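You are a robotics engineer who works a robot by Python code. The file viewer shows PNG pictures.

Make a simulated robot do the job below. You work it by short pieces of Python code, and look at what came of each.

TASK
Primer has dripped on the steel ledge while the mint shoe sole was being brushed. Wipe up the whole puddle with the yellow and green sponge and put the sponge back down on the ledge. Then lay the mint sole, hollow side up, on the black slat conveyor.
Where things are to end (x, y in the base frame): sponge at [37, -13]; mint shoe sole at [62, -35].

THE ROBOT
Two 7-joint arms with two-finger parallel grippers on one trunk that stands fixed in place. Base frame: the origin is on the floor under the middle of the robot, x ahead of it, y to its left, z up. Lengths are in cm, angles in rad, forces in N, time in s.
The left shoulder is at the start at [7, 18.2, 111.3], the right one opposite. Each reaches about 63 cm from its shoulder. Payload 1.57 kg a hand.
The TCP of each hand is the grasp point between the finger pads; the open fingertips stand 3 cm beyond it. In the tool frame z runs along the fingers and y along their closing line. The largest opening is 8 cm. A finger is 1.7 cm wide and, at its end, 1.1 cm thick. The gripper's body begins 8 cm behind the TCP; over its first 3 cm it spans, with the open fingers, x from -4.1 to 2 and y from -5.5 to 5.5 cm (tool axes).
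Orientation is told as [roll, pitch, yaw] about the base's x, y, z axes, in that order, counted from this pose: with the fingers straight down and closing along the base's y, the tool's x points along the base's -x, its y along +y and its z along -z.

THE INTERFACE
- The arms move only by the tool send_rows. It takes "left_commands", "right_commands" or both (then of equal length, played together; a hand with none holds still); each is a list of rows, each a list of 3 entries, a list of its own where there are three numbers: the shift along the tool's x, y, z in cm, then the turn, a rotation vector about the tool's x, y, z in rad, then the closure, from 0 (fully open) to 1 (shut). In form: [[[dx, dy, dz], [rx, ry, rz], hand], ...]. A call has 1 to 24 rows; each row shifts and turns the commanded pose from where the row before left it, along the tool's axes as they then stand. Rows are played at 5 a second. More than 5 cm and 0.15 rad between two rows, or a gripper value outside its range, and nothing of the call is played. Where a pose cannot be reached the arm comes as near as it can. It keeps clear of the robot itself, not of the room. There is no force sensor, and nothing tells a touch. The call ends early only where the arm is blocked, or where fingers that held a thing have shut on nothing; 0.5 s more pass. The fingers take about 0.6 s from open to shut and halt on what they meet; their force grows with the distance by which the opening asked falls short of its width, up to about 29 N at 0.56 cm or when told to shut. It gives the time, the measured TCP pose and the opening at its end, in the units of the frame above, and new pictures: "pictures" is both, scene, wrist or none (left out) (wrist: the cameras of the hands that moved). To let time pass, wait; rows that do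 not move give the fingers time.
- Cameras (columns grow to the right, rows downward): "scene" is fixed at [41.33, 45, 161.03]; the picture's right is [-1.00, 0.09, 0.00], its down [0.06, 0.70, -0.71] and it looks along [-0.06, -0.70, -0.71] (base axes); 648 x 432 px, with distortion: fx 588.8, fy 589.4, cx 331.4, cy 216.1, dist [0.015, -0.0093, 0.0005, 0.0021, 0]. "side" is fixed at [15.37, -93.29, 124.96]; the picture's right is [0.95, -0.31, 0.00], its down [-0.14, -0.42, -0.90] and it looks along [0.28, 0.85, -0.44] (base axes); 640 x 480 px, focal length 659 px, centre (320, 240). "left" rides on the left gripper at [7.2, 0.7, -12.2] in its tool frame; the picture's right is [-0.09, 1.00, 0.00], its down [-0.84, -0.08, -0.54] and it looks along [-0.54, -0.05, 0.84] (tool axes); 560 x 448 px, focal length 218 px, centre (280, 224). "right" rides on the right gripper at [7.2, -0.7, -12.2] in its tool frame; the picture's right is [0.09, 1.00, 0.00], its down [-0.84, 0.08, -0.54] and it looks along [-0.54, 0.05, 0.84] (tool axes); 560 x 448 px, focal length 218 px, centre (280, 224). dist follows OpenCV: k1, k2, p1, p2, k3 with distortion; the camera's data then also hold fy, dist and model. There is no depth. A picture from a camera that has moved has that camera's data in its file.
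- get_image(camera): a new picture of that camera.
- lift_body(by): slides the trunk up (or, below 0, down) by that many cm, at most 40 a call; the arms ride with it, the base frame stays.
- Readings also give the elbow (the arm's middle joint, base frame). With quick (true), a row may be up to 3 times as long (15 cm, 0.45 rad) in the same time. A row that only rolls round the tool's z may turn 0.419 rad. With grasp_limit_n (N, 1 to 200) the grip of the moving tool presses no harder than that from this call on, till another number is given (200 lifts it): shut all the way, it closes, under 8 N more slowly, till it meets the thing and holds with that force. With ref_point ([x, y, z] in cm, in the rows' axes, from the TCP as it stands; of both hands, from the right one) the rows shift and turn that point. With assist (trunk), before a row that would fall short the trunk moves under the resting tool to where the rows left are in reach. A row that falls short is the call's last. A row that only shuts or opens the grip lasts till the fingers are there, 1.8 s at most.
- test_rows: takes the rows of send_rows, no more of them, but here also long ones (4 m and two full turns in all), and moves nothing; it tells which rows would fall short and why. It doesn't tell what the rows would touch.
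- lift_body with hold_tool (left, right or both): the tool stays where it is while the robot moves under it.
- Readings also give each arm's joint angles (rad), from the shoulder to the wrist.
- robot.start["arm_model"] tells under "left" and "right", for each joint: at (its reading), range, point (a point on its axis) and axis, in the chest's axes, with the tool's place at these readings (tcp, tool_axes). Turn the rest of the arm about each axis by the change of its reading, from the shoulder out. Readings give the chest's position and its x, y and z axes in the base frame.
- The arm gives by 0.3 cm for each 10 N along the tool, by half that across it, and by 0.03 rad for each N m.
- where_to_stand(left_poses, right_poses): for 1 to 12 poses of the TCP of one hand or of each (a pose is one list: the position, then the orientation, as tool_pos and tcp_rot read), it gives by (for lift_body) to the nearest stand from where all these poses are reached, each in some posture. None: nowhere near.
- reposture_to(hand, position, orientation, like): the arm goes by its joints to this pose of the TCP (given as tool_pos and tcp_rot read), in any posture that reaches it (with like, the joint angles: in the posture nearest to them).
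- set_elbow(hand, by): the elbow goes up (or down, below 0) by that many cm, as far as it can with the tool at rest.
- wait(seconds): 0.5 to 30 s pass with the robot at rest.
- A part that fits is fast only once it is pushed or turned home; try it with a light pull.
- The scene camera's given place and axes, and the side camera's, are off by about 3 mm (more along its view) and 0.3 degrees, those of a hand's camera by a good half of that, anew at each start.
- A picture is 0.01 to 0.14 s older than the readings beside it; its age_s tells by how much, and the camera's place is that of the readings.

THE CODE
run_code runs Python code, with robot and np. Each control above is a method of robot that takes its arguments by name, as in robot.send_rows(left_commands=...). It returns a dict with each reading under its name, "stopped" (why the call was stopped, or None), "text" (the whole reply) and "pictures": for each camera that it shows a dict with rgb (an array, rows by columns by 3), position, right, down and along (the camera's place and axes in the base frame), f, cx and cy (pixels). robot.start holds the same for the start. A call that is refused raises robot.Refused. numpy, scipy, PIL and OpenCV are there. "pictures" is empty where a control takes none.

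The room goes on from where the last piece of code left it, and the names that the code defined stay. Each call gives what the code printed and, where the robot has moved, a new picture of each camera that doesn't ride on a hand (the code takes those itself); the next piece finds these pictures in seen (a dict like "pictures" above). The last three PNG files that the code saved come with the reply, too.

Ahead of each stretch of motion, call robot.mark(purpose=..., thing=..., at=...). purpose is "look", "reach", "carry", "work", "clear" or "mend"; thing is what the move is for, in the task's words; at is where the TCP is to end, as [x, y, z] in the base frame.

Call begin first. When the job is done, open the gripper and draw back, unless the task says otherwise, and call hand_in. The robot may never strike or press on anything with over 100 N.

Request:
begin()

```text
The code runs in /workdir/runs/start0.
time: 0.0
left_tool_pos: [42.59, 27.28, 96.72]
left_tcp_rot: [-0.001, 0.001, 0.002]
left_opening: 8.02
left_joint angles: [1.777, 0.829, -1.621, 1.216, -1.477, 1.714, -2.751]
left_elbow: [22.85, 32.8, 114.55]
right_tool_pos: [22.81, -23.68, 104.8]
right_tcp_rot: [0.0, 0.002, -0.002]
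right_opening: 8.0
right_joint angles: [0.19, 2.135, 0.349, 2.264, -0.798, 1.59, -2.391]
right_elbow: [6.89, -36.38, 124.25]
trunk travel left (down, up): [-75.1, 18.9]
chest position: [0.34, 0.0, 111.4]
chest axes: [[1.0, -0.0002, -0.0021], [0.0002, 1.0, 0.0], [0.0021, 0.0, 1.0]]
at 0 s; pictures: scene, side
```

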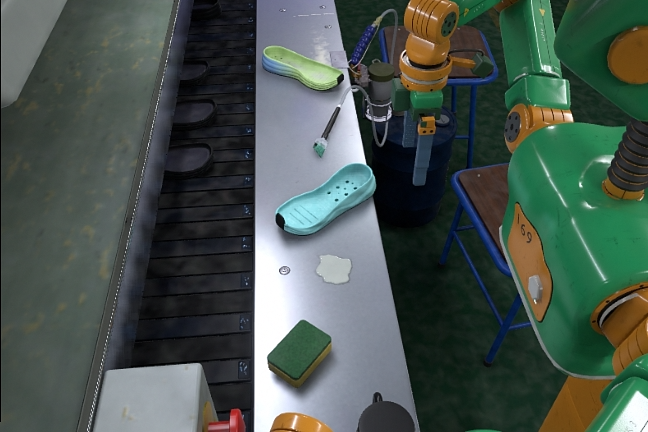

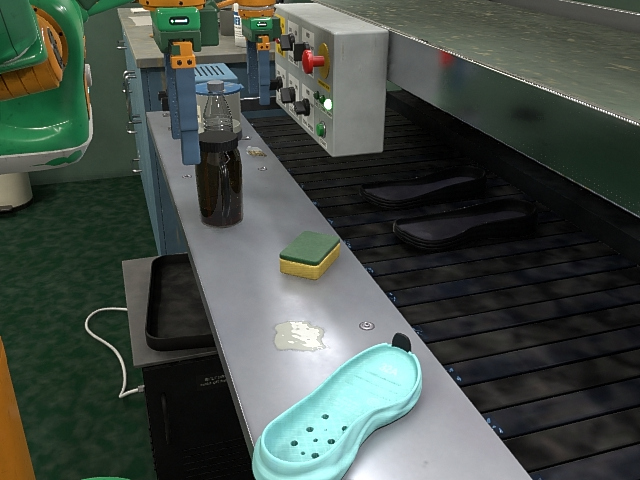

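```python
import numpy as np, cv2
from PIL import Image
print(robot.start.keys())
print(robot.start["arm_model"])
P={}
for c in ["scene","side","left","right"]:
    r=robot.get_image(camera=c)
    p=r["pictures"][c]; P[c]=p
    print(c,{k:v for k,v in p.items() if k!="rgb"})
    Image.fromarray(p["rgb"]).save(f"{c}0.png")
Image.fromarray(P["scene"]["rgb"]).resize((1296,864),Image.LANCZOS).save("a.png")
Image.fromarray(P["side"]["rgb"]).resize((1280,960),Image.LANCZOS).save("b.png")
Image.fromarray(np.hstack([P["left"]["rgb"],P["right"]["rgb"]])).save("c.png")
```

```text
dict_keys(['stopped', 'text', 'time', 'left_tool_pos', 'left_tcp_rot', 'left_opening', 'left_joint angles', 'left_elbow', 'right_tool_pos', 'right_tcp_rot', 'right_opening', 'right_joint angles', 'right_elbow', 'trunk travel left (down, up)', 'chest position', 'chest axes', 'pictures', 'arm_model'])
{'left': {'at': [1.77692, 0.82973, -1.62089, 1.21562, -1.47585, 1.71374, -2.75012], 'range': [[-1.15192, 2.96706], [-0.40143, 2.56563], [-2.56563, 2.56563], [0.03491, 2.51327], [-2.86234, 2.86234], [-2.00713, 2.00713], [-3.00197, 3.00197]], 'point': [[6.77, 12.98, -0.01], [6.77, 18.21, -0.01], [11.1, 23.04, 0.91], [22.83, 32.81, 3.27], [29.55, 32.46, 4.42], [42.1, 27.31, 6.42], [42.12, 27.31, 0.92]], 'axis': [[0.0, -1.0, 0.0], [-0.2067, 0.0, 0.9784], [-0.6605, -0.7378, -0.1395], [0.1703, 0.0337, -0.9848], [-0.9153, 0.3756, -0.1455], [0.3795, 0.9252, 0.0011], [-0.0033, 0.0001, 1.0]], 'slides': [False, False, False, False, False, False, False], 'tcp': [42.17, 27.31, -14.58], 'tool_axes': [[-1.0, -0.0021, -0.0033], [-0.0021, 1.0, -0.0002], [0.0033, -0.0001, -1.0]]}, 'right': {'at': [0.19042, 2.13489, 0.34976, 2.26422, -0.79709, 1.58965, -2.39197], 'range': [[-1.15192, 2.96706], [-0.40143, 2.56563], [-2.56563, 2.56563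], [0.03491, 2.51327], [-2.86234, 2.86234], [-2.00713, 2.00713], [-3.00197, 3.00197]], 'point': [[6.77, -12.98, -0.01], [6.77, -18.2, -0.01], [6.1, -23.74, 3.43], [6.48, -36.25, 12.5], [12.26, -33.04, 14.2], [22.29, -23.71, 14.49], [22.31, -23.71, 8.99]], 'axis': [[0.0, -1.0, 0.0], [-0.9815, 0.0, -0.1913], [-0.1023, -0.845, 0.5249], [-0.4882, 0.5023, 0.7137], [0.7319, 0.6811, 0.0213], [-0.6812, 0.7321, -0.0021], [0.0032, 0.0001, -1.0]], 'slides': [False, False, False, False, False, False, False], 'tcp': [22.36, -23.71, -6.51], 'tool_axes': [[-1.0, 0.0003, -0.0032], [0.0003, 1.0, 0.0001], [0.0032, 0.0001, -1.0]]}}
scene {'position': array([ 41.33,  45.  , 161.03]), 'right': array([-0.9963,  0.0863,  0.    ]), 'down': array([ 0.0611,  0.7048, -0.7068]), 'along': array([-0.061 , -0.7041, -0.7075]), 'f': 588.8, 'cx': 331.4, 'cy': 216.1, 'fy': 589.4, 'dist': array([ 0.015 , -0.0093,  0.0005,  0.0021,  0.    ]), 'model': 'radial', 'age_s': 0.041}
side {'position': array([ 15.37, -93.29, 124.96]), 'right': array([ 0.9509, -0.3096,  0.    ]), 'down': array([-0.1374, -0.4219, -0.8962]), 'along': array([ 0.2774,  0.8521, -0.4437]), 'f': 659.4, 'cx': 320.0, 'cy': 240.0, 'age_s': 0.055}
left {'position': array([ 35.32,  28.  , 108.81]), 'right': array([ 8.980e-02,  9.959e-01, -6.000e-04]), 'down': array([ 0.8375, -0.0751,  0.5412]), 'along': array([ 0.5389, -0.0491, -0.841 ]), 'f': 217.7, 'cx': 280.0, 'cy': 224.0, 'age_s': 0.047}
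right {'position': array([ 15.62, -24.27, 117.08]), 'right': array([-0.0921,  0.9958,  0.    ]), 'down': array([0.8371, 0.0774, 0.5415]), 'along': array([ 0.5392,  0.0498, -0.8407]), 'f': 217.7, 'cx': 280.0, 'cy': 224.0, 'age_s': 0.054}
at 0 s; pictures: a.png, b.png, c.png
```

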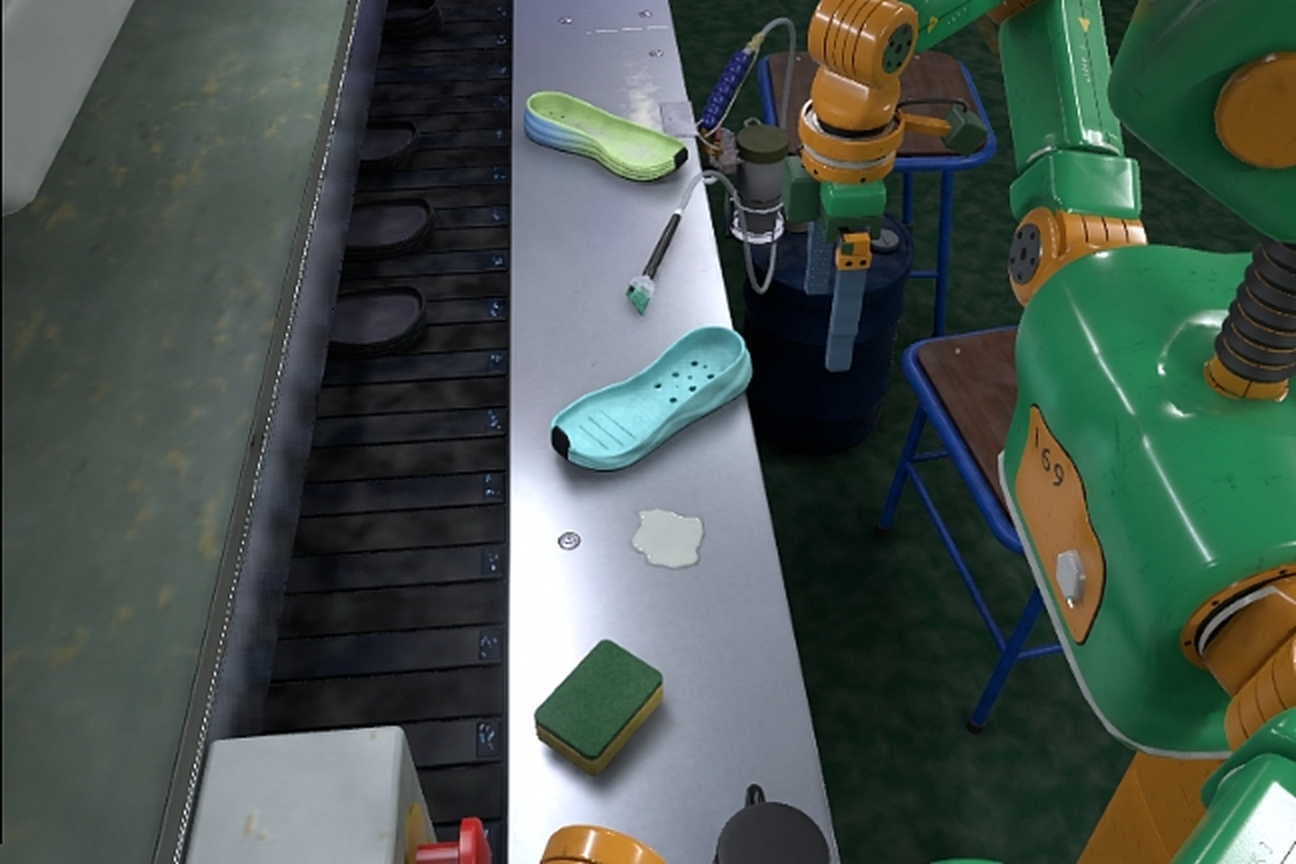

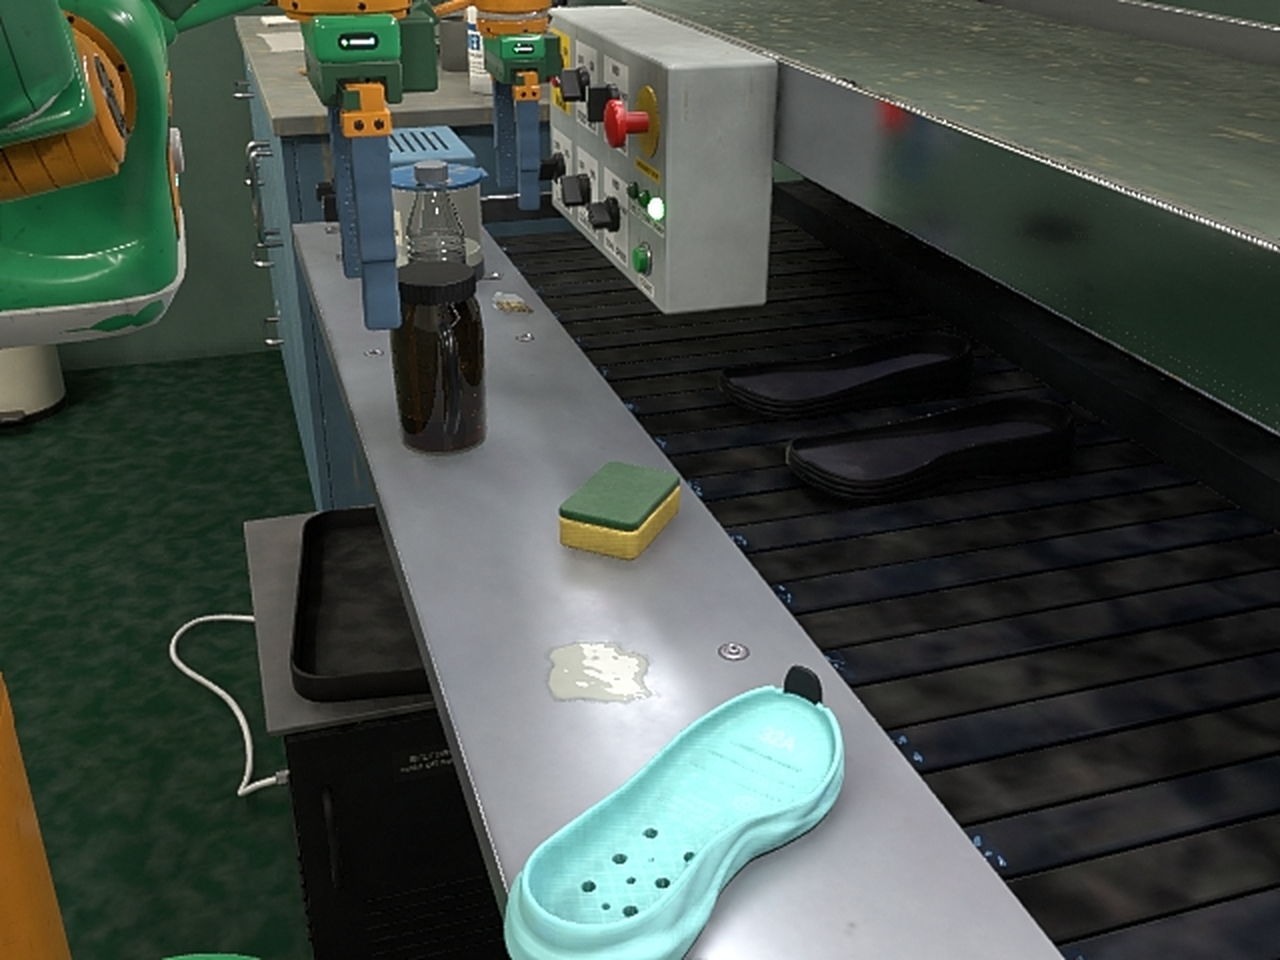

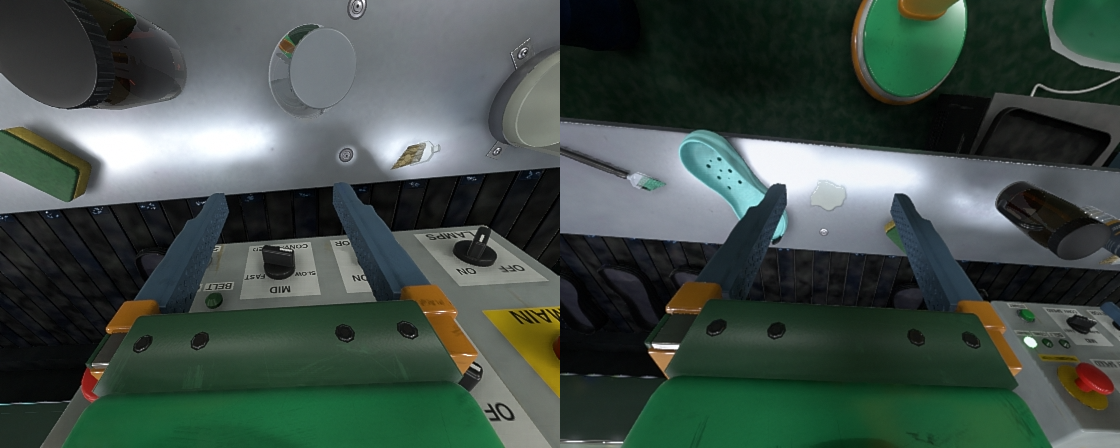

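```python
from PIL import ImageDraw
def ray(p,u,v):
    if 'dist' in p:
        K=np.array([[p['f'],0,p['cx']],[0,p['fy'],p['cy']],[0,0,1]])
        x,y=cv2.undistortPoints(np.array([[[u,v]]],float),K,np.array(p['dist']))[0,0]
    else:
        x=(u-p['cx'])/p['f']; y=(v-p['cy'])/p['f']
    d=np.array(p['along'])+x*np.array(p['right'])+y*np.array(p['down'])
    return np.array(p['position'],float),d/np.linalg.norm(d)
def onz(p,u,v,z):
    o,d=ray(p,u,v); return o+d*(z-o[2])/d[2]
def proj(p,X):
    X=np.atleast_2d(X)-p['position']
    c=np.stack([X@p['right'],X@p['down'],X@p['along']],1)
    if 'dist' in p:
        K=np.array([[p['f'],0,p['cx']],[0,p['fy'],p['cy']],[0,0,1]])
        return cv2.projectPoints(c,np.zeros(3),np.zeros(3),K,np.array(p['dist']))[0][:,0]
    return np.stack([p['cx']+p['f']*c[:,0]/c[:,2],p['cy']+p['f']*c[:,1]/c[:,2]],1)
def tri(*obs):
    A=np.zeros((3,3));b=np.zeros(3);R=[]
    for p,u,v in obs:
        o,d=ray(p,u,v);M=np.eye(3)-np.outer(d,d);A+=M;b+=M@o;R.append((o,M))
    X=np.linalg.solve(A,b)
    return X.round(2),[round(float(np.linalg.norm(M@(X-o))),2) for o,M in R]
def crop(p,u0,v0,u1,v1,s,name,grid=10,gamma=1,pts=None):
    a=p['rgb']
    if gamma!=1: a=(255*(a/255.)**gamma).astype(np.uint8)
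    im=Image.fromarray(a[v0:v1,u0:u1]).resize(((u1-u0)*s,(v1-v0)*s),Image.BICUBIC)
    d=ImageDraw.Draw(im)
    for u in range(-(-u0//grid)*grid,u1,grid):
        x=(u-u0+.5)*s; d.line([x,0,x,7],fill='red'); d.text((x+2,7),str(u),fill='red')
    for v in range(-(-v0//grid)*grid,v1,grid):
        y=(v-v0+.5)*s; d.line([0,y,7,y],fill='red'); d.text((9,y-5),str(v),fill='red')
    for u in range(-(-u0//grid)*grid,u1,grid):
        for v in range(-(-v0//grid)*grid,v1,grid):
            x=(u-u0+.5)*s;y=(v-v0+.5)*s; d.ellipse([x-1,y-1,x+1,y+1],fill='red')
    if pts is not None:
        for u,v in proj(p,np.array(pts,float)):
            x=(u-u0+.5)*s;y=(v-v0+.5)*s; d.ellipse([x-3,y-3,x+3,y+3],outline='magenta')
    im.save(name)
crop(P['scene'],255,240,375,395,7,'a.png')
crop(P['side'],260,215,390,365,7,'b.png')
crop(P['right'],100,115,360,260,5,'c.png')
```

```text
at 0 s; pictures: a.png, b.png, c.png
```

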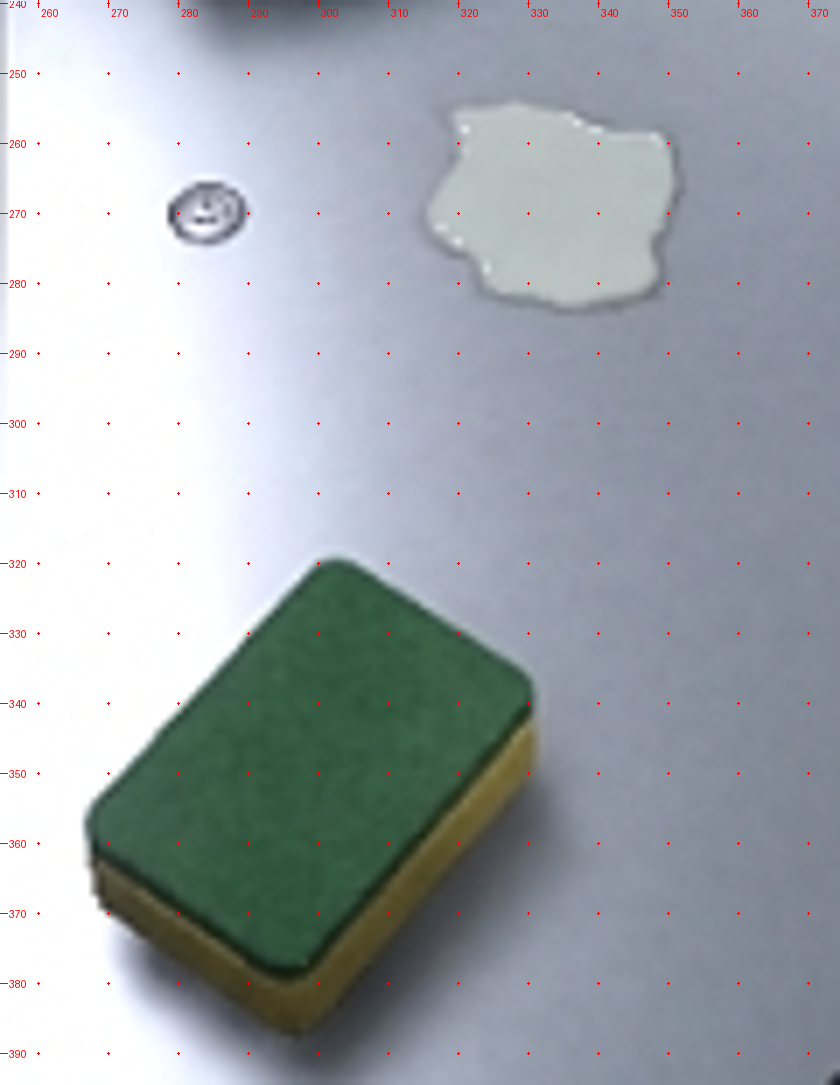

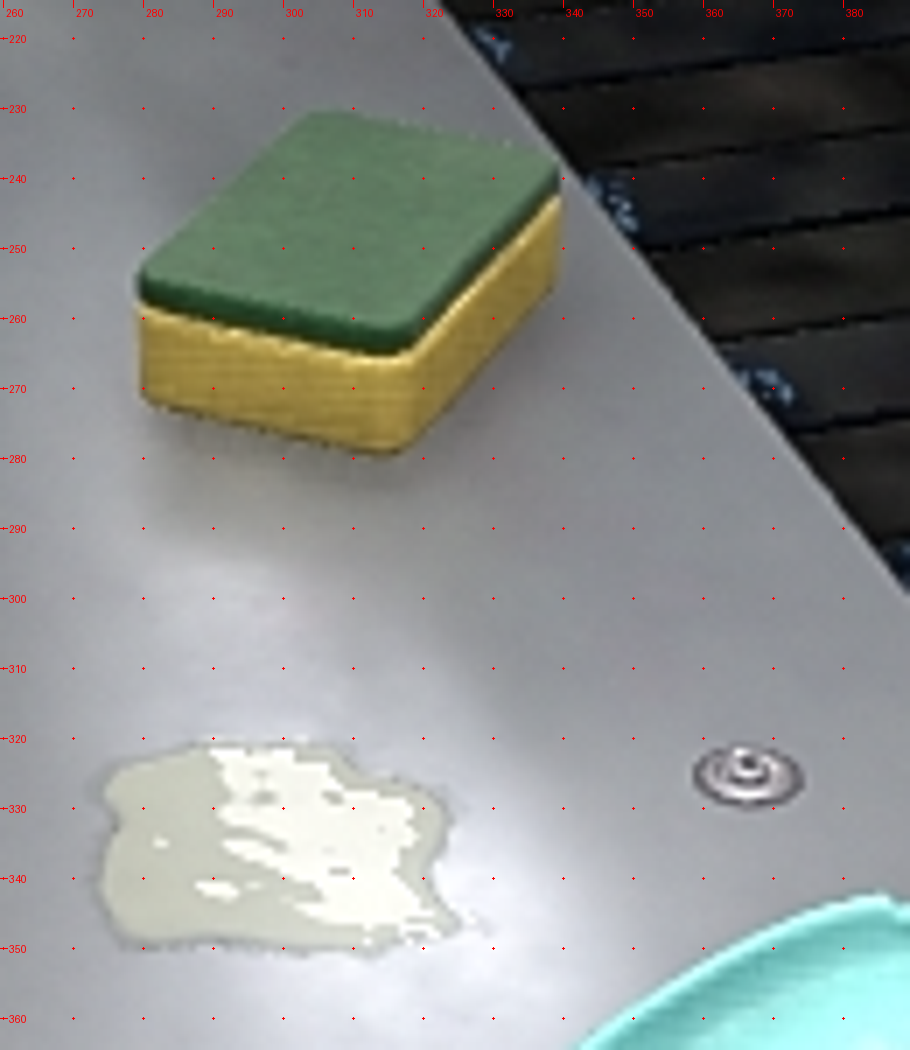

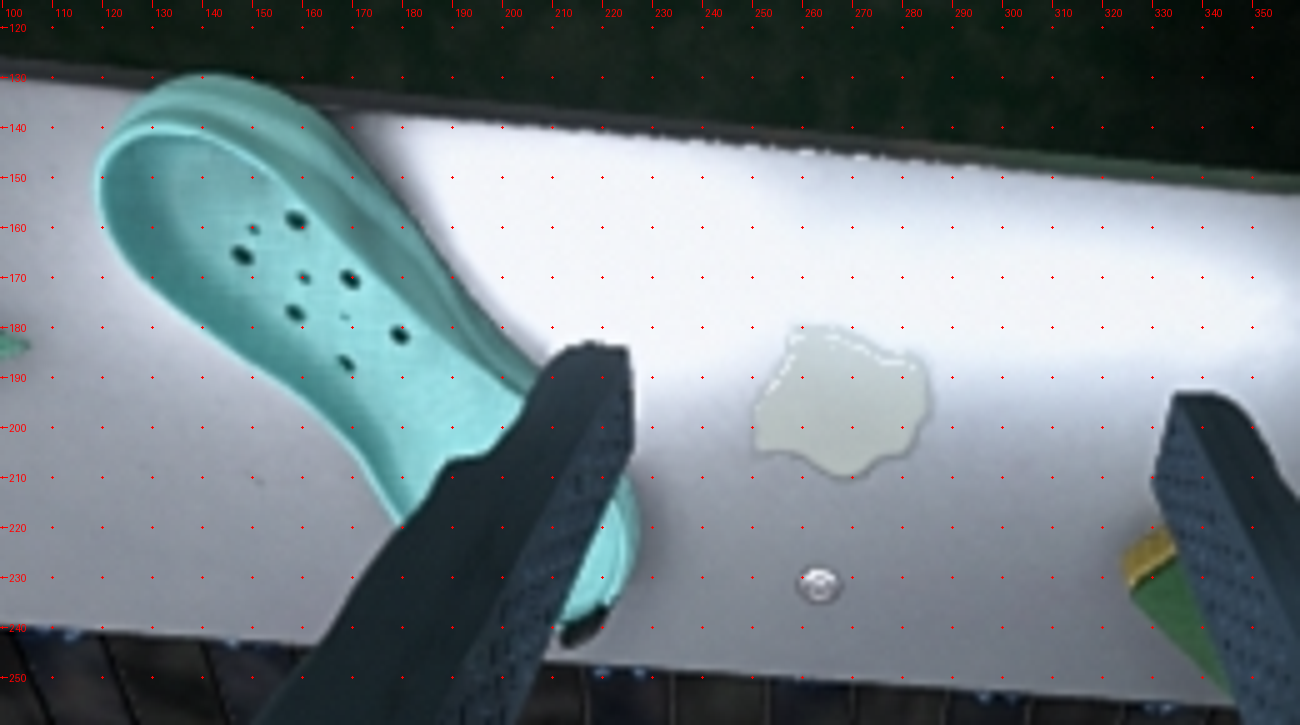

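```python
S,D,Lc,Rc=P['scene'],P['side'],P['left'],P['right']
print('rivet',tri((S,284.2,270),(D,366.4,325.4)),tri((S,284.2,270),(D,366.4,325.4),(Rc,263.4,231.5)))
print('puddle tip',tri((S,317.5,255),(D,329,347.5),(Rc,249.5,205)))
# sponge corners (virtual sharp)
print('c1',tri((S,302,317.5),(D,317,262.5)))
print('c2',tri((S,332.5,337.5),(D,277,254.5)))
print('c3',tri((S,296,380),(D,304,229.3)))
print('c4',tri((S,264.7,357.7),(D,341.5,236.5)))
crop(S,265,150,390,250,8,'a.png')
crop(D,240,320,440,480,6,'b.png')
crop(S,100,80,290,400,4,'c.png',grid=20,gamma=.55)
```

```text
rivet (array([ 43.89, -25.88,  76.32]), [0.14, 0.14]) (array([ 43.96, -25.64,  76.37]), [0.19, 0.24, 0.24])
puddle tip (array([ 37.56, -28.87,  76.34]), [0.16, 0.13, 0.18])
c1 (array([ 41.2 , -12.76,  79.45]), [0.07, 0.07])
c2 (array([36.39, -8.45, 79.4 ]), [0.14, 0.14])
c3 (array([42.69, -1.35, 79.42]), [0.09, 0.09])
c4 (array([47.49, -5.67, 79.41]), [0.04, 0.04])
at 0 s; pictures: a.png, b.png, c.png
```

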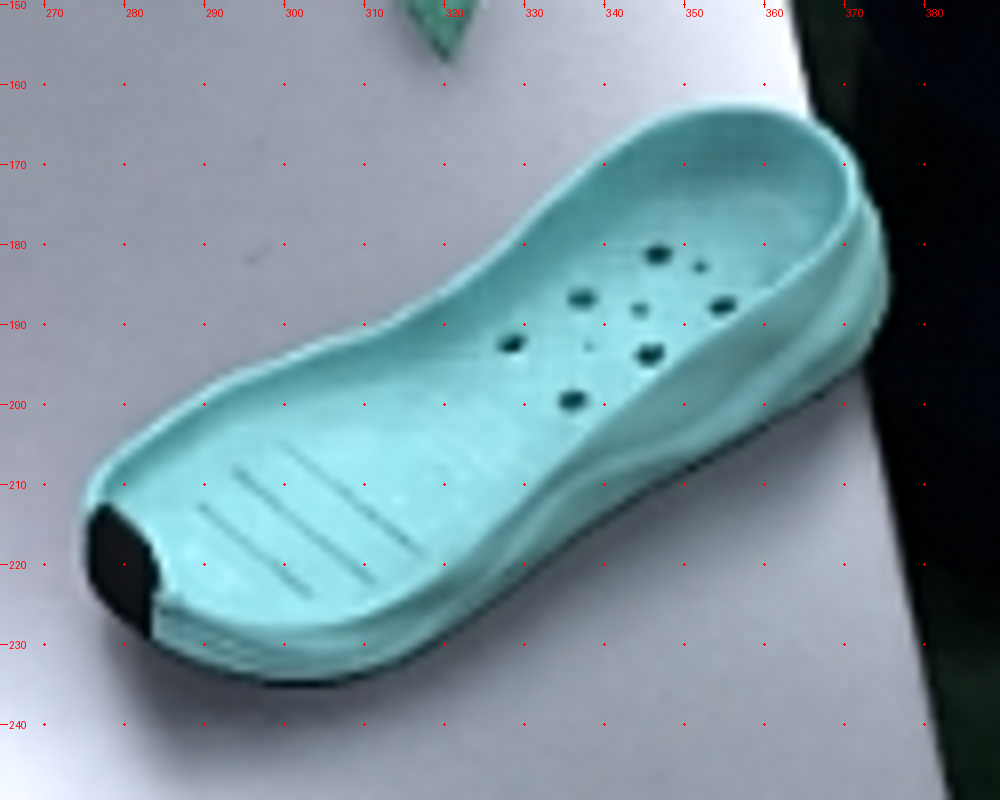

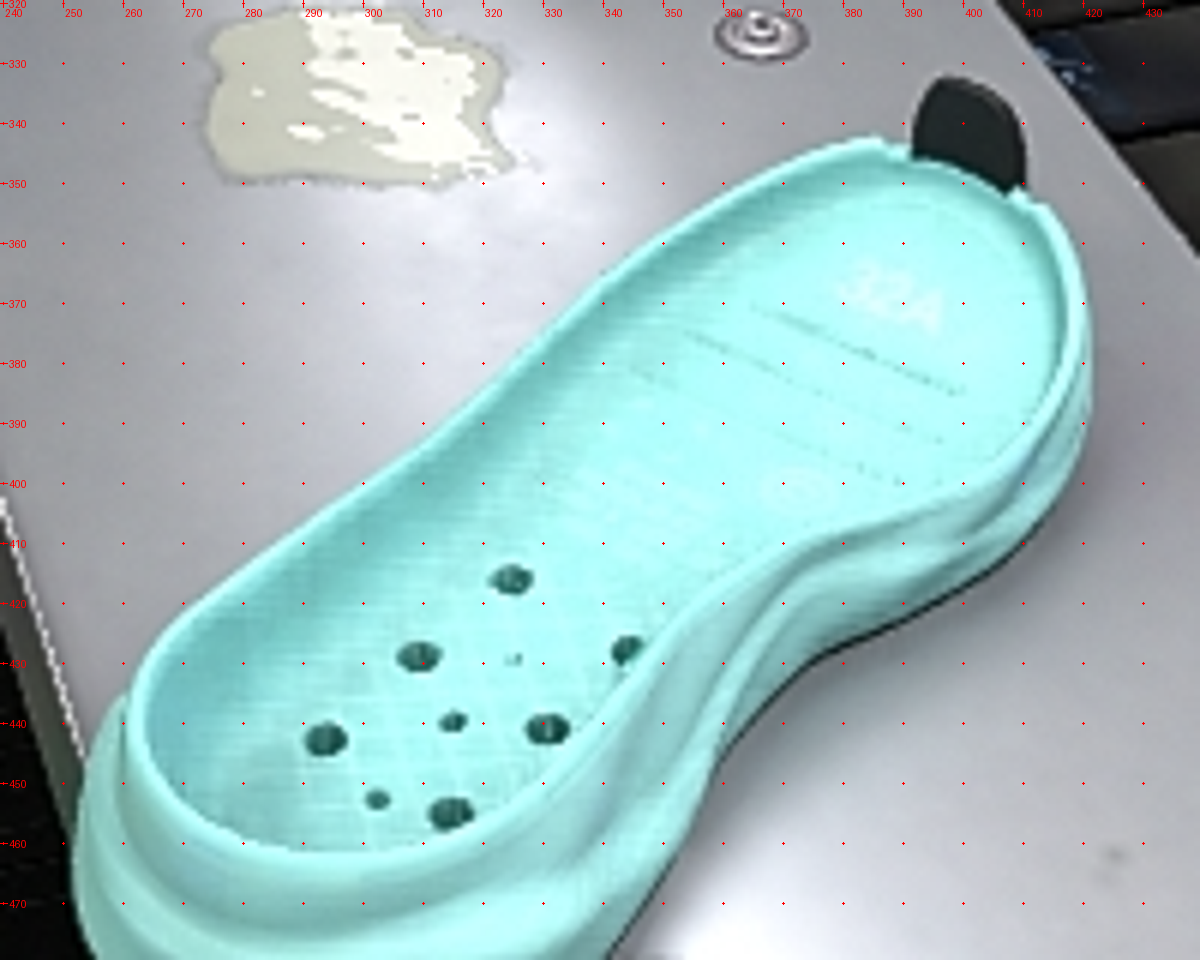

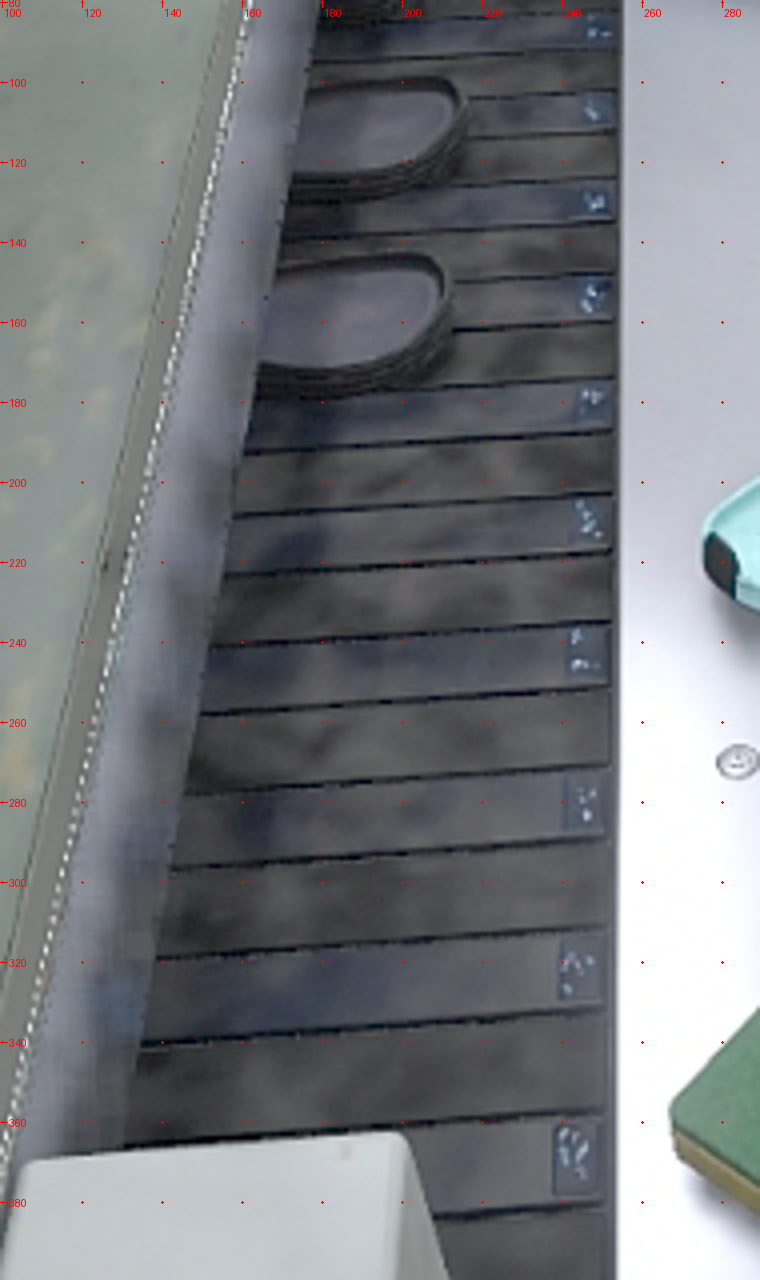

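```python
for n,a,b,c in [('h1',(346.6,181.3),(314.6,455),(148,165.6)),('h2',(354.8,187.6),(293.8,442.7),(158.6,158.6)),('h3',(337.2,186.8),(330.8,441),(158.5,177)),('h4',(345.7,193.8),(309.2,429),(169.4,170.3)),('h5',(328.4,192.4),(344.5,427.8),(168.8,187.2)),('h6',(336,199.5),(324.7,416),(179.5,181.5))]:
    print(n,tri((S,*a),(D,*b),(Rc,*c)))
print('toe tab',tri((S,281,216),(D,400,332.5),(Rc,216,242)))
print('spot',tri((S,296.5,181.5),(D,425,462),(Rc,151,210.7)))
Z=76.3
pud=[(317.5,255),(328,254),(340,257.5),(350,258.5),(351.5,265),(348.5,275),(349,281),(337,284),(324,281.5),(315.3,271),(319.5,261)]
print(np.array([onz(S,*q,Z) for q in pud]).round(1))
pud2=[(329,347.5),(312,350.5),(277,349.5),(273.5,340),(273.5,327),(280,322),(300,320),(323,328),(324,333)]
print(np.array([onz(D,*q,Z) for q in pud2]).round(1))
print('far edge',onz(S,254.7,100,Z),onz(S,253.7,390,Z),onz(D,324,216,Z),onz(D,389,298.5,Z))
print('near edge',onz(S,363.5,152,Z),onz(S,383,249,Z),onz(D,240,405,Z))
crop(D,320,0,640,300,4,'a.png',grid=20,gamma=.55)
crop(D,340,230,640,480,4,'b.png',grid=20,gamma=.5)
crop(Rc,0,200,560,448,3,'c.png',grid=20,gamma=.55)
```

```text
h1 (array([ 30.06, -47.32,  78.  ]), [0.27, 0.34, 0.36])
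h2 (array([ 28.57, -45.13,  78.05]), [0.28, 0.33, 0.37])
h3 (array([ 32.18, -45.91,  77.9 ]), [0.26, 0.32, 0.33])
h4 (array([ 30.64, -43.61,  77.91]), [0.24, 0.33, 0.34])
h5 (array([ 34.16, -44.43,  77.8 ]), [0.28, 0.32, 0.34])
h6 (array([ 32.77, -42.15,  77.82]), [0.26, 0.31, 0.32])
toe tab (array([ 44.13, -35.08,  81.24]), [0.15, 0.13, 0.19])
spot (array([ 40.65, -49.96,  76.38]), [0.3, 0.33, 0.39])
[[ 37.6 -29.1  76.3]
 [ 35.6 -29.2  76.3]
 [ 33.4 -28.1  76.3]
 [ 31.5 -27.7  76.3]
 [ 31.4 -26.1  76.3]
 [ 32.2 -23.7  76.3]
 [ 32.3 -22.3  76.3]
 [ 34.5 -21.8  76.3]
 [ 36.8 -22.6  76.3]
 [ 38.3 -25.2  76.3]
 [ 37.3 -27.6  76.3]]
[[ 37.5 -29.   76.3]
 [ 35.3 -29.   76.3]
 [ 31.2 -27.4  76.3]
 [ 31.3 -25.3  76.3]
 [ 32.  -22.4  76.3]
 [ 33.1 -21.6  76.3]
 [ 35.8 -21.9  76.3]
 [ 38.1 -24.7  76.3]
 [ 37.9 -25.8  76.3]]
far edge [ 49.8072768 -82.3631     76.3      ] [49.52193691 -1.98721339 76.3       ] [49.48080487  9.16908963 76.3       ] [ 49.28945218 -20.53610863  76.3       ]
near edge [ 24.951096   -59.26163995  76.3       ] [ 24.90075845 -29.55484335  76.3       ] [ 24.66945609 -36.16952661  76.3       ]
at 0 s; pictures: a.png, b.png, c.png
```

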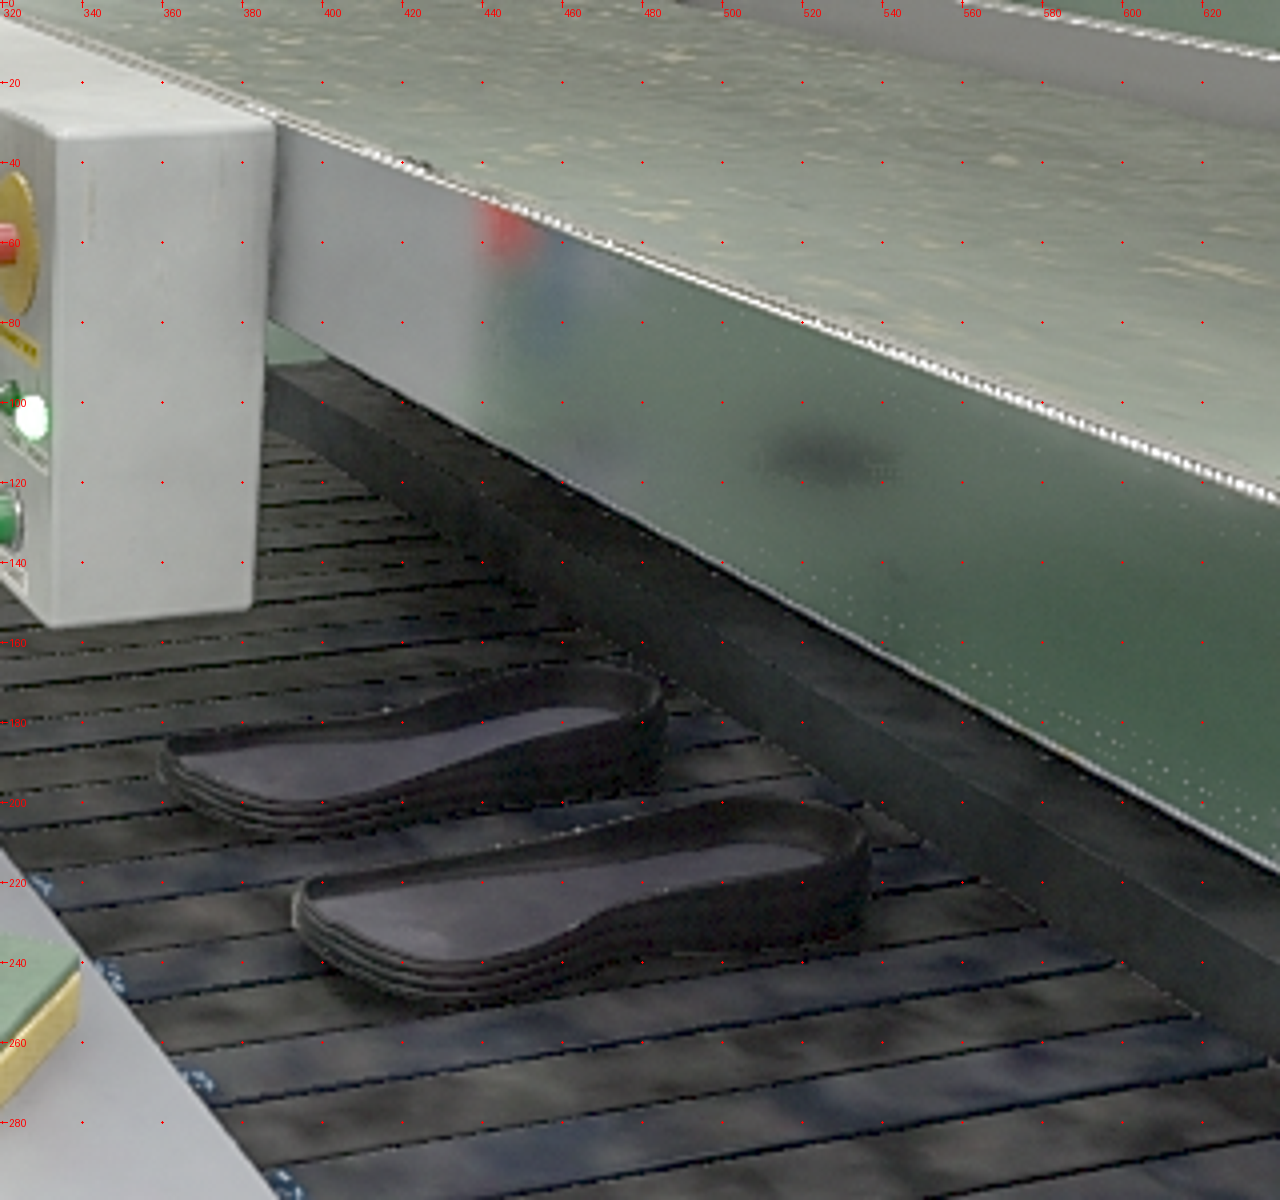

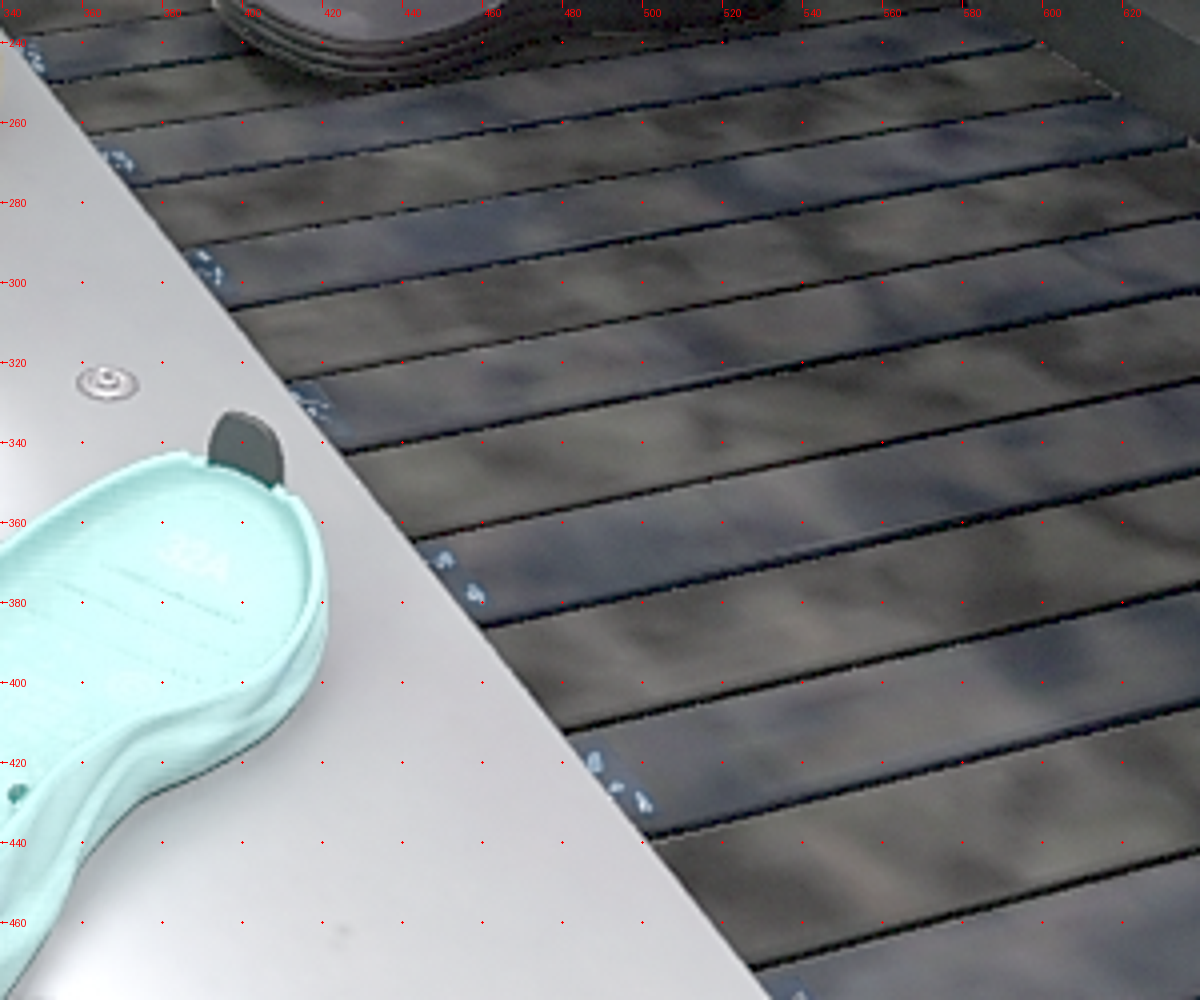

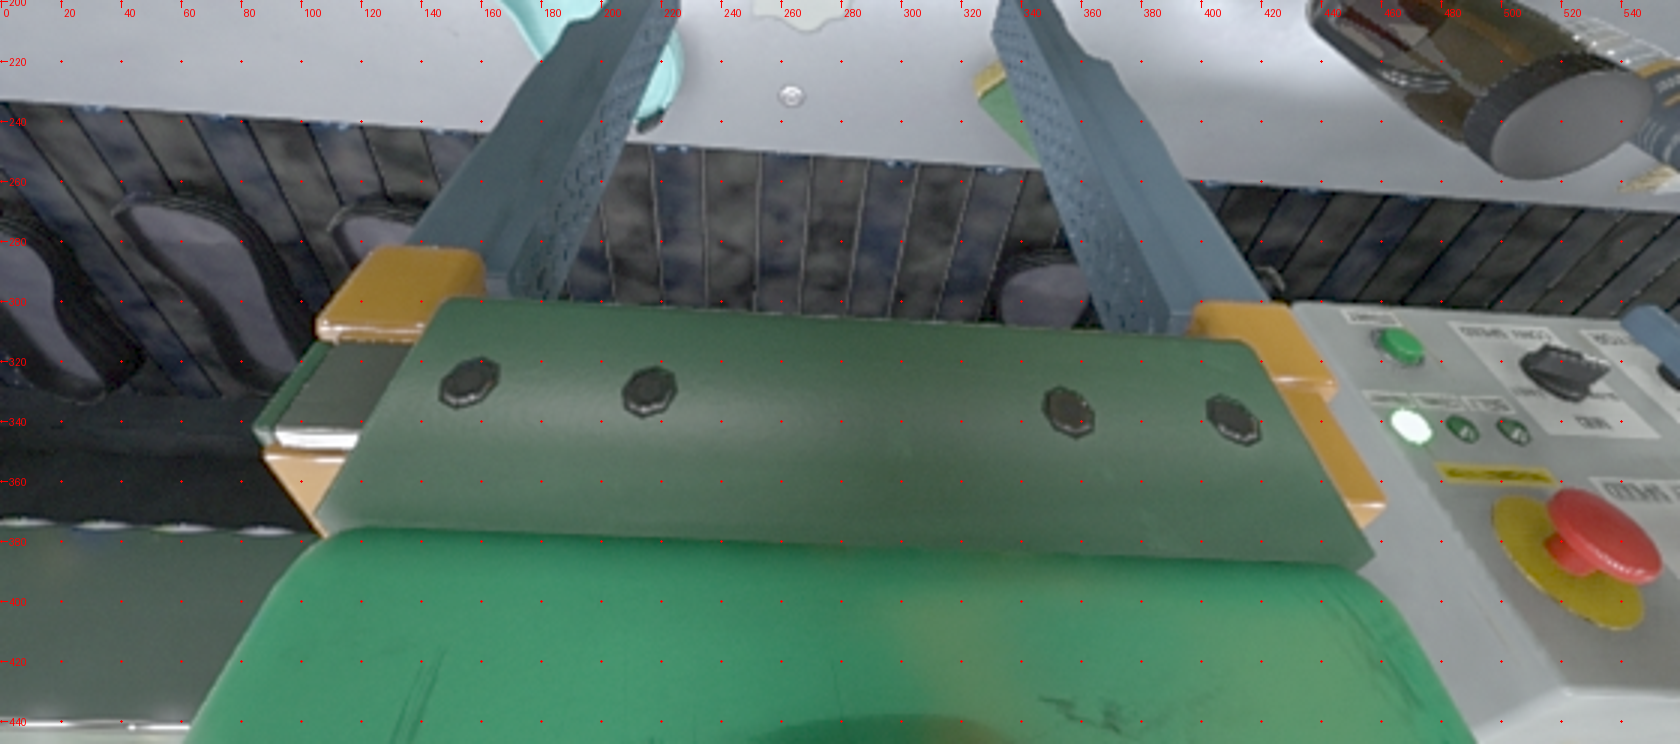

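```python
def yline(*obs):
    A=[];b=[]
    for p,u,v in obs:
        o,d=ray(p,u,v); n=np.array([d[2],-d[0]]); n/=np.linalg.norm(n)
        A.append(n);b.append(n@o[[0,2]])
    A=np.array(A);b=np.array(b);x=np.linalg.lstsq(A,b,rcond=None)[0]
    return x.round(2),(A@x-b).round(2)
print('shelf top',yline((S,160.5,82),(S,100.5,366),(D,400,33.5),(D,638,123.5),(Rc,30,441)))
print('shelf bottom',yline((S,179.5,82),(S,134,342),(D,390,81),(D,638,218),(Rc,30,374)))
print('ledge far',yline((S,254.7,100),(S,253.7,390),(D,324,216),(D,389,298.5),(Rc,280,251.5)))
print('box top front corner',tri((S,200.5,363),(D,333,33)))
print('box top back corner',tri((S,104,370),(D,388,30)))
# blue marks
print('mark',tri((S,244.5,245.5),(D,450,369.5)),tri((S,243.8,238.5),(D,458.5,378)))
print('mark2',tri((S,245.7,282.5),(D,416,329)))
print('mark3',tri((S,245.5,205.5),(D,500.5,430.3)))
for z in [72,73,74,75,76]:
    print(z,[round(onz(S,250,v,z)[1],1) for v in [187.7,202.7,217.3,235,251.5,270.8,289,311.3,332]],[round(onz(D,*q,z)[1],1) for q in [(528,471.5),(502,439),(481,412),(460,386),(443,364),(426,342.5),(411,325),(397,307)]])
# neighbours on conveyor
for q in [(200,143),(212,155),(200,174),(185,178.5),(165,178)]: print(onz(S,*q,75))
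for q in [(392,225),(420,247),(440,250),(530,236)]: print(onz(D,*q,74.5))
print('bottle',onz(D,222,226,Z),onz(D,201,218,Z),onz(D,243,218,Z),tri((D,218.5,136),(Rc,523,242)))
```

```text
shelf top (array([ 62.24, 107.47]), array([ 0.09, -0.06, -0.04, -0.1 ,  0.12]))
shelf bottom (array([61.93, 99.18]), array([ 0.02,  0.01,  0.02, -0.21,  0.16]))
ledge far (array([49.67, 76.05]), array([ 0.16, -0.13, -0.01, -0.17,  0.16]))
box top front corner (array([ 51.9 ,  11.86, 107.53]), [0.07, 0.07])
box top back corner (array([ 61.62,  11.84, 107.56]), [0.08, 0.08])
mark (array([ 51.64, -34.89,  73.88]), [0.16, 0.16]) (array([ 51.81, -36.77,  73.92]), [0.16, 0.16])
mark2 (array([ 51.34, -25.49,  73.93]), [0.06, 0.06])
mark3 (array([ 51.68, -46.37,  73.93]), [0.11, 0.11])
72 [np.float64(-54.2), np.float64(-49.3), np.float64(-44.7), np.float64(-39.6), np.float64(-35.0), np.float64(-29.9), np.float64(-25.4), np.float64(-20.3), np.float64(-15.7)] [np.float64(-50.9), np.float64(-45.9), np.float64(-41.2), np.float64(-36.1), np.float64(-31.4), np.float64(-26.4), np.float64(-21.8), np.float64(-16.7)]
73 [np.float64(-53.0), np.float64(-48.2), np.float64(-43.7), np.float64(-38.6), np.float64(-34.1), np.float64(-29.1), np.float64(-24.6), np.float64(-19.5), np.float64(-15.1)] [np.float64(-51.7), np.float64(-46.8), np.float64(-42.2), np.float64(-37.2), np.float64(-32.6), np.float64(-27.6), np.float64(-23.1), np.float64(-18.2)]
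74 [np.float64(-51.9), np.float64(-47.1), np.float64(-42.7), np.float64(-37.7), np.float64(-33.2), np.float64(-28.2), np.float64(-23.9), np.float64(-18.8), np.float64(-14.4)] [np.float64(-52.5), np.float64(-47.7), np.float64(-43.2), np.float64(-38.3), np.float64(-33.8), np.float64(-28.9), np.float64(-24.5), np.float64(-19.6)]
75 [np.float64(-50.8), np.float64(-46.1), np.float64(-41.7), np.float64(-36.7), np.float64(-32.3), np.float64(-27.4), np.float64(-23.1), np.float64(-18.1), np.float64(-13.7)] [np.float64(-53.3), np.float64(-48.6), np.float64(-44.1), np.float64(-39.4), np.float64(-34.9), np.float64(-30.2), np.float64(-25.8), np.float64(-21.1)]
76 [np.float64(-49.7), np.float64(-45.0), np.float64(-40.7), np.float64(-35.8), np.float64(-31.4), np.float64(-26.6), np.float64(-22.3), np.float64(-17.3), np.float64(-13.0)] [np.float64(-54.1), np.float64(-49.5), np.float64(-45.1), np.float64(-40.5), np.float64(-36.1), np.float64(-31.4), np.float64(-27.2), np.float64(-22.5)]
[ 62.69476316 -67.54301761  75.        ]
[ 59.62236008 -62.80386165  75.        ]
[ 61.90640456 -56.31963208  75.        ]
[ 65.09786736 -55.08111258  75.        ]
[ 69.5139155  -55.63124915  75.        ]
[61.18601611  5.39680253 74.5       ]
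[62.14854244 -4.14491932 74.5       ]
[64.84498691 -6.18775125 74.5       ]
[82.2719491  -6.24005707 74.5       ]
bottle [31.29632675 10.64432613 76.3       ] [28.34970197 15.13664973 76.3       ] [35.47195427 12.81774205 76.3       ] (array([32.11, 13.51, 91.44]), [0.17, 0.17])
at 0 s; pictures: none, as the robot has not moved
```

```python
def solemask(p):
    a=p['rgb'].astype(int)
    m=((a[...,1]-a[...,0]>22)&(a[...,2]-a[...,0]>20)&(a[...,1]>85)&(a[...,1]>a[...,2]-22)).astype(np.uint8)
    n,l,st,_=cv2.connectedComponentsWithStats(m)
    u,v=proj(p,[31.3,-44.7,78])[0].astype(int)
    k=np.bincount(l[v-6:v+6,u-6:u+6].ravel())[1:].argmax()+1
    from scipy.ndimage import binary_fill_holes
    return binary_fill_holes(l==k)
ms={c:solemask(P[c]) for c in ['scene','side','right']}
ms['right'][183:260,178:228]|=True
ang=np.radians(35.3); ea=np.array([np.cos(ang),np.sin(ang),0]); eb=np.array([-ea[1],ea[0],0]); o0=np.array([31.4,-44.75,0])
A=np.arange(-9,19,.1);B=np.arange(-7,7,.1)
AA,BB=np.meshgrid(A,B,indexing='ij')
hull={}
for z in [76.6,77.3,78,79,80]:
    X=o0+AA[...,None]*ea+BB[...,None]*eb+[0,0,z]
    ok=np.ones(AA.shape,bool)
    for c in ms:
        uv=np.round(proj(P[c],X.reshape(-1,3))).astype(int); H,W=ms[c].shape
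        ins=(uv[:,1]<H)
        ok&=(ms[c][np.clip(uv[:,1],0,H-1),np.clip(uv[:,0],0,W-1)]|~ins).reshape(AA.shape)
    hull[z]=ok
    print('z',z,'a range',A[ok.any(1)][[0,-1]].round(1))
    print('  ',[(a,*[float(x) for x in B[ok[int((a+9)*10)]][[0,-1]].round(1)]) for a in range(-4,16,1) if ok[int((a+9)*10)].any()])
def ortho(p,z,x0,x1,y0,y1,s=20,name=None,gamma=1,g=5):
    xs=np.arange(x1,x0,-1/s);ys=np.arange(y1,y0,-1/s)
    XX,YY=np.meshgrid(xs,ys,indexing='ij')
    uv=proj(p,np.stack([XX.ravel(),YY.ravel(),np.full(XX.size,z)],1)).astype(np.float32).reshape(*XX.shape,2)
    a=p['rgb']
    if gamma!=1: a=(255*(a/255.)**gamma).astype(np.uint8)
    im=Image.fromarray(cv2.remap(a,uv[...,0],uv[...,1],cv2.INTER_CUBIC)); d=ImageDraw.Draw(im)
    for x in range(int(np.ceil(x0/g)*g),int(x1)+1,g):
        d.line([0,(x1-x)*s,im.width,(x1-x)*s],fill=(255,80,80)); d.text((2,(x1-x)*s),f'x{x}',fill='yellow')
    for y in range(int(np.ceil(y0/g)*g),int(y1)+1,g):
        d.line([(y1-y)*s,0,(y1-y)*s,im.height],fill=(255,80,80)); d.text(((y1-y)*s+2,2),f'y{y}',fill='yellow')
    if name: im.save(name)
    return im
ortho(S,77.5,22,52,-56,-15,25,'a.png');ortho(D,77.5,22,52,-56,-15,25,'b.png');ortho(Rc,77.5,22,52,-56,-15,25,'c.png')
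print('clear bottle cap',tri((D,215.5,82.5),(Lc,323,69)))
```

```text
z 76.6 a range [-8.1 15.1]
   [(-4, -6.3, 3.9), (-3, -6.4, 3.8), (-2, -6.4, 3.8), (-1, -4.0, 3.7), (0, -3.9, 3.7), (1, -3.6, 3.6), (2, -3.3, 3.5), (3, -3.3, 3.7), (4, -3.1, 3.7), (5, -3.2, 3.8), (6, -3.6, 3.9), (7, -4.1, 4.2), (8, -4.3, 4.0), (9, -4.5, 4.3), (10, -4.7, 4.2), (11, -4.6, 4.4), (12, -4.4, 3.9), (13, -4.1, 3.4), (14, -1.3, 2.2), (15, -0.3, 0.3)]
z 77.3 a range [-7.9 15.4]
   [(-4, -5.8, 4.2), (-3, -5.8, 4.4), (-2, -4.5, 4.4), (-1, -4.4, 4.3), (0, -4.0, 4.2), (1, -3.7, 4.2), (2, -3.6, 4.1), (3, -3.6, 4.3), (4, -3.6, 4.3), (5, -3.8, 4.2), (6, -4.4, 4.4), (7, -4.6, 4.6), (8, -4.9, 4.6), (9, -5.0, 4.8), (10, -5.0, 4.8), (11, -4.9, 4.8), (12, -4.6, 4.7), (13, -4.2, 4.3), (14, -1.2, 3.4), (15, -0.2, 1.9)]
z 78 a range [-7.8 15.8]
   [(-4, -5.3, 4.7), (-3, -4.9, 4.9), (-2, -4.8, 4.9), (-1, -4.6, 4.9), (0, -4.2, 4.8), (1, -4.1, 4.7), (2, -3.9, 4.7), (3, -3.9, 4.6), (4, -3.8, 4.7), (5, -4.0, 4.7), (6, -3.9, 4.8), (7, -4.3, 4.8), (8, -4.6, 4.8), (9, -4.9, 4.9), (10, -5.3, 4.8), (11, -5.0, 4.8), (12, -4.7, 4.7), (13, -4.2, 4.6), (14, -2.5, 4.3), (15, -0.1, 3.1)]
z 79 a range [-7.6 16. ]
   [(-4, -4.5, 4.3), (-3, -4.4, 4.5), (-2, -4.5, 4.4), (-1, -4.3, 4.4), (0, -4.1, 4.3), (1, -3.7, 4.2), (2, -3.4, 4.1), (3, -3.2, 4.0), (4, -3.1, 3.9), (5, -3.1, 4.0), (6, -3.3, 4.1), (7, -3.5, 4.1), (8, -3.9, 4.1), (9, -4.3, 4.2), (10, -4.5, 4.2), (11, -4.6, 4.0), (12, -4.3, 3.8), (13, -4.0, 3.7), (14, -3.5, 3.4), (15, -2.7, 3.1)]
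z 80 a range [-7.5 14.9]
   [(-4, -3.7, 3.7), (-3, -3.7, 3.8), (-2, -3.7, 3.6), (-1, -3.5, 3.6), (0, -3.4, 3.5), (1, -2.9, 3.4), (2, -2.7, 3.2), (3, -2.5, 3.2), (4, -2.2, 3.3), (5, -2.5, 3.3), (6, -2.5, 3.4), (7, -2.9, 3.4), (8, -3.1, 3.4), (9, -3.4, 3.3), (10, -3.6, 3.2), (11, -3.6, 3.1), (12, -3.6, 2.9), (13, -3.4, 2.6), (14, -3.1, 2.0)]
clear bottle cap (array([34.96, 29.98, 96.71]), [0.03, 0.03])
at 0 s; pictures: a.png, b.png, c.png
```

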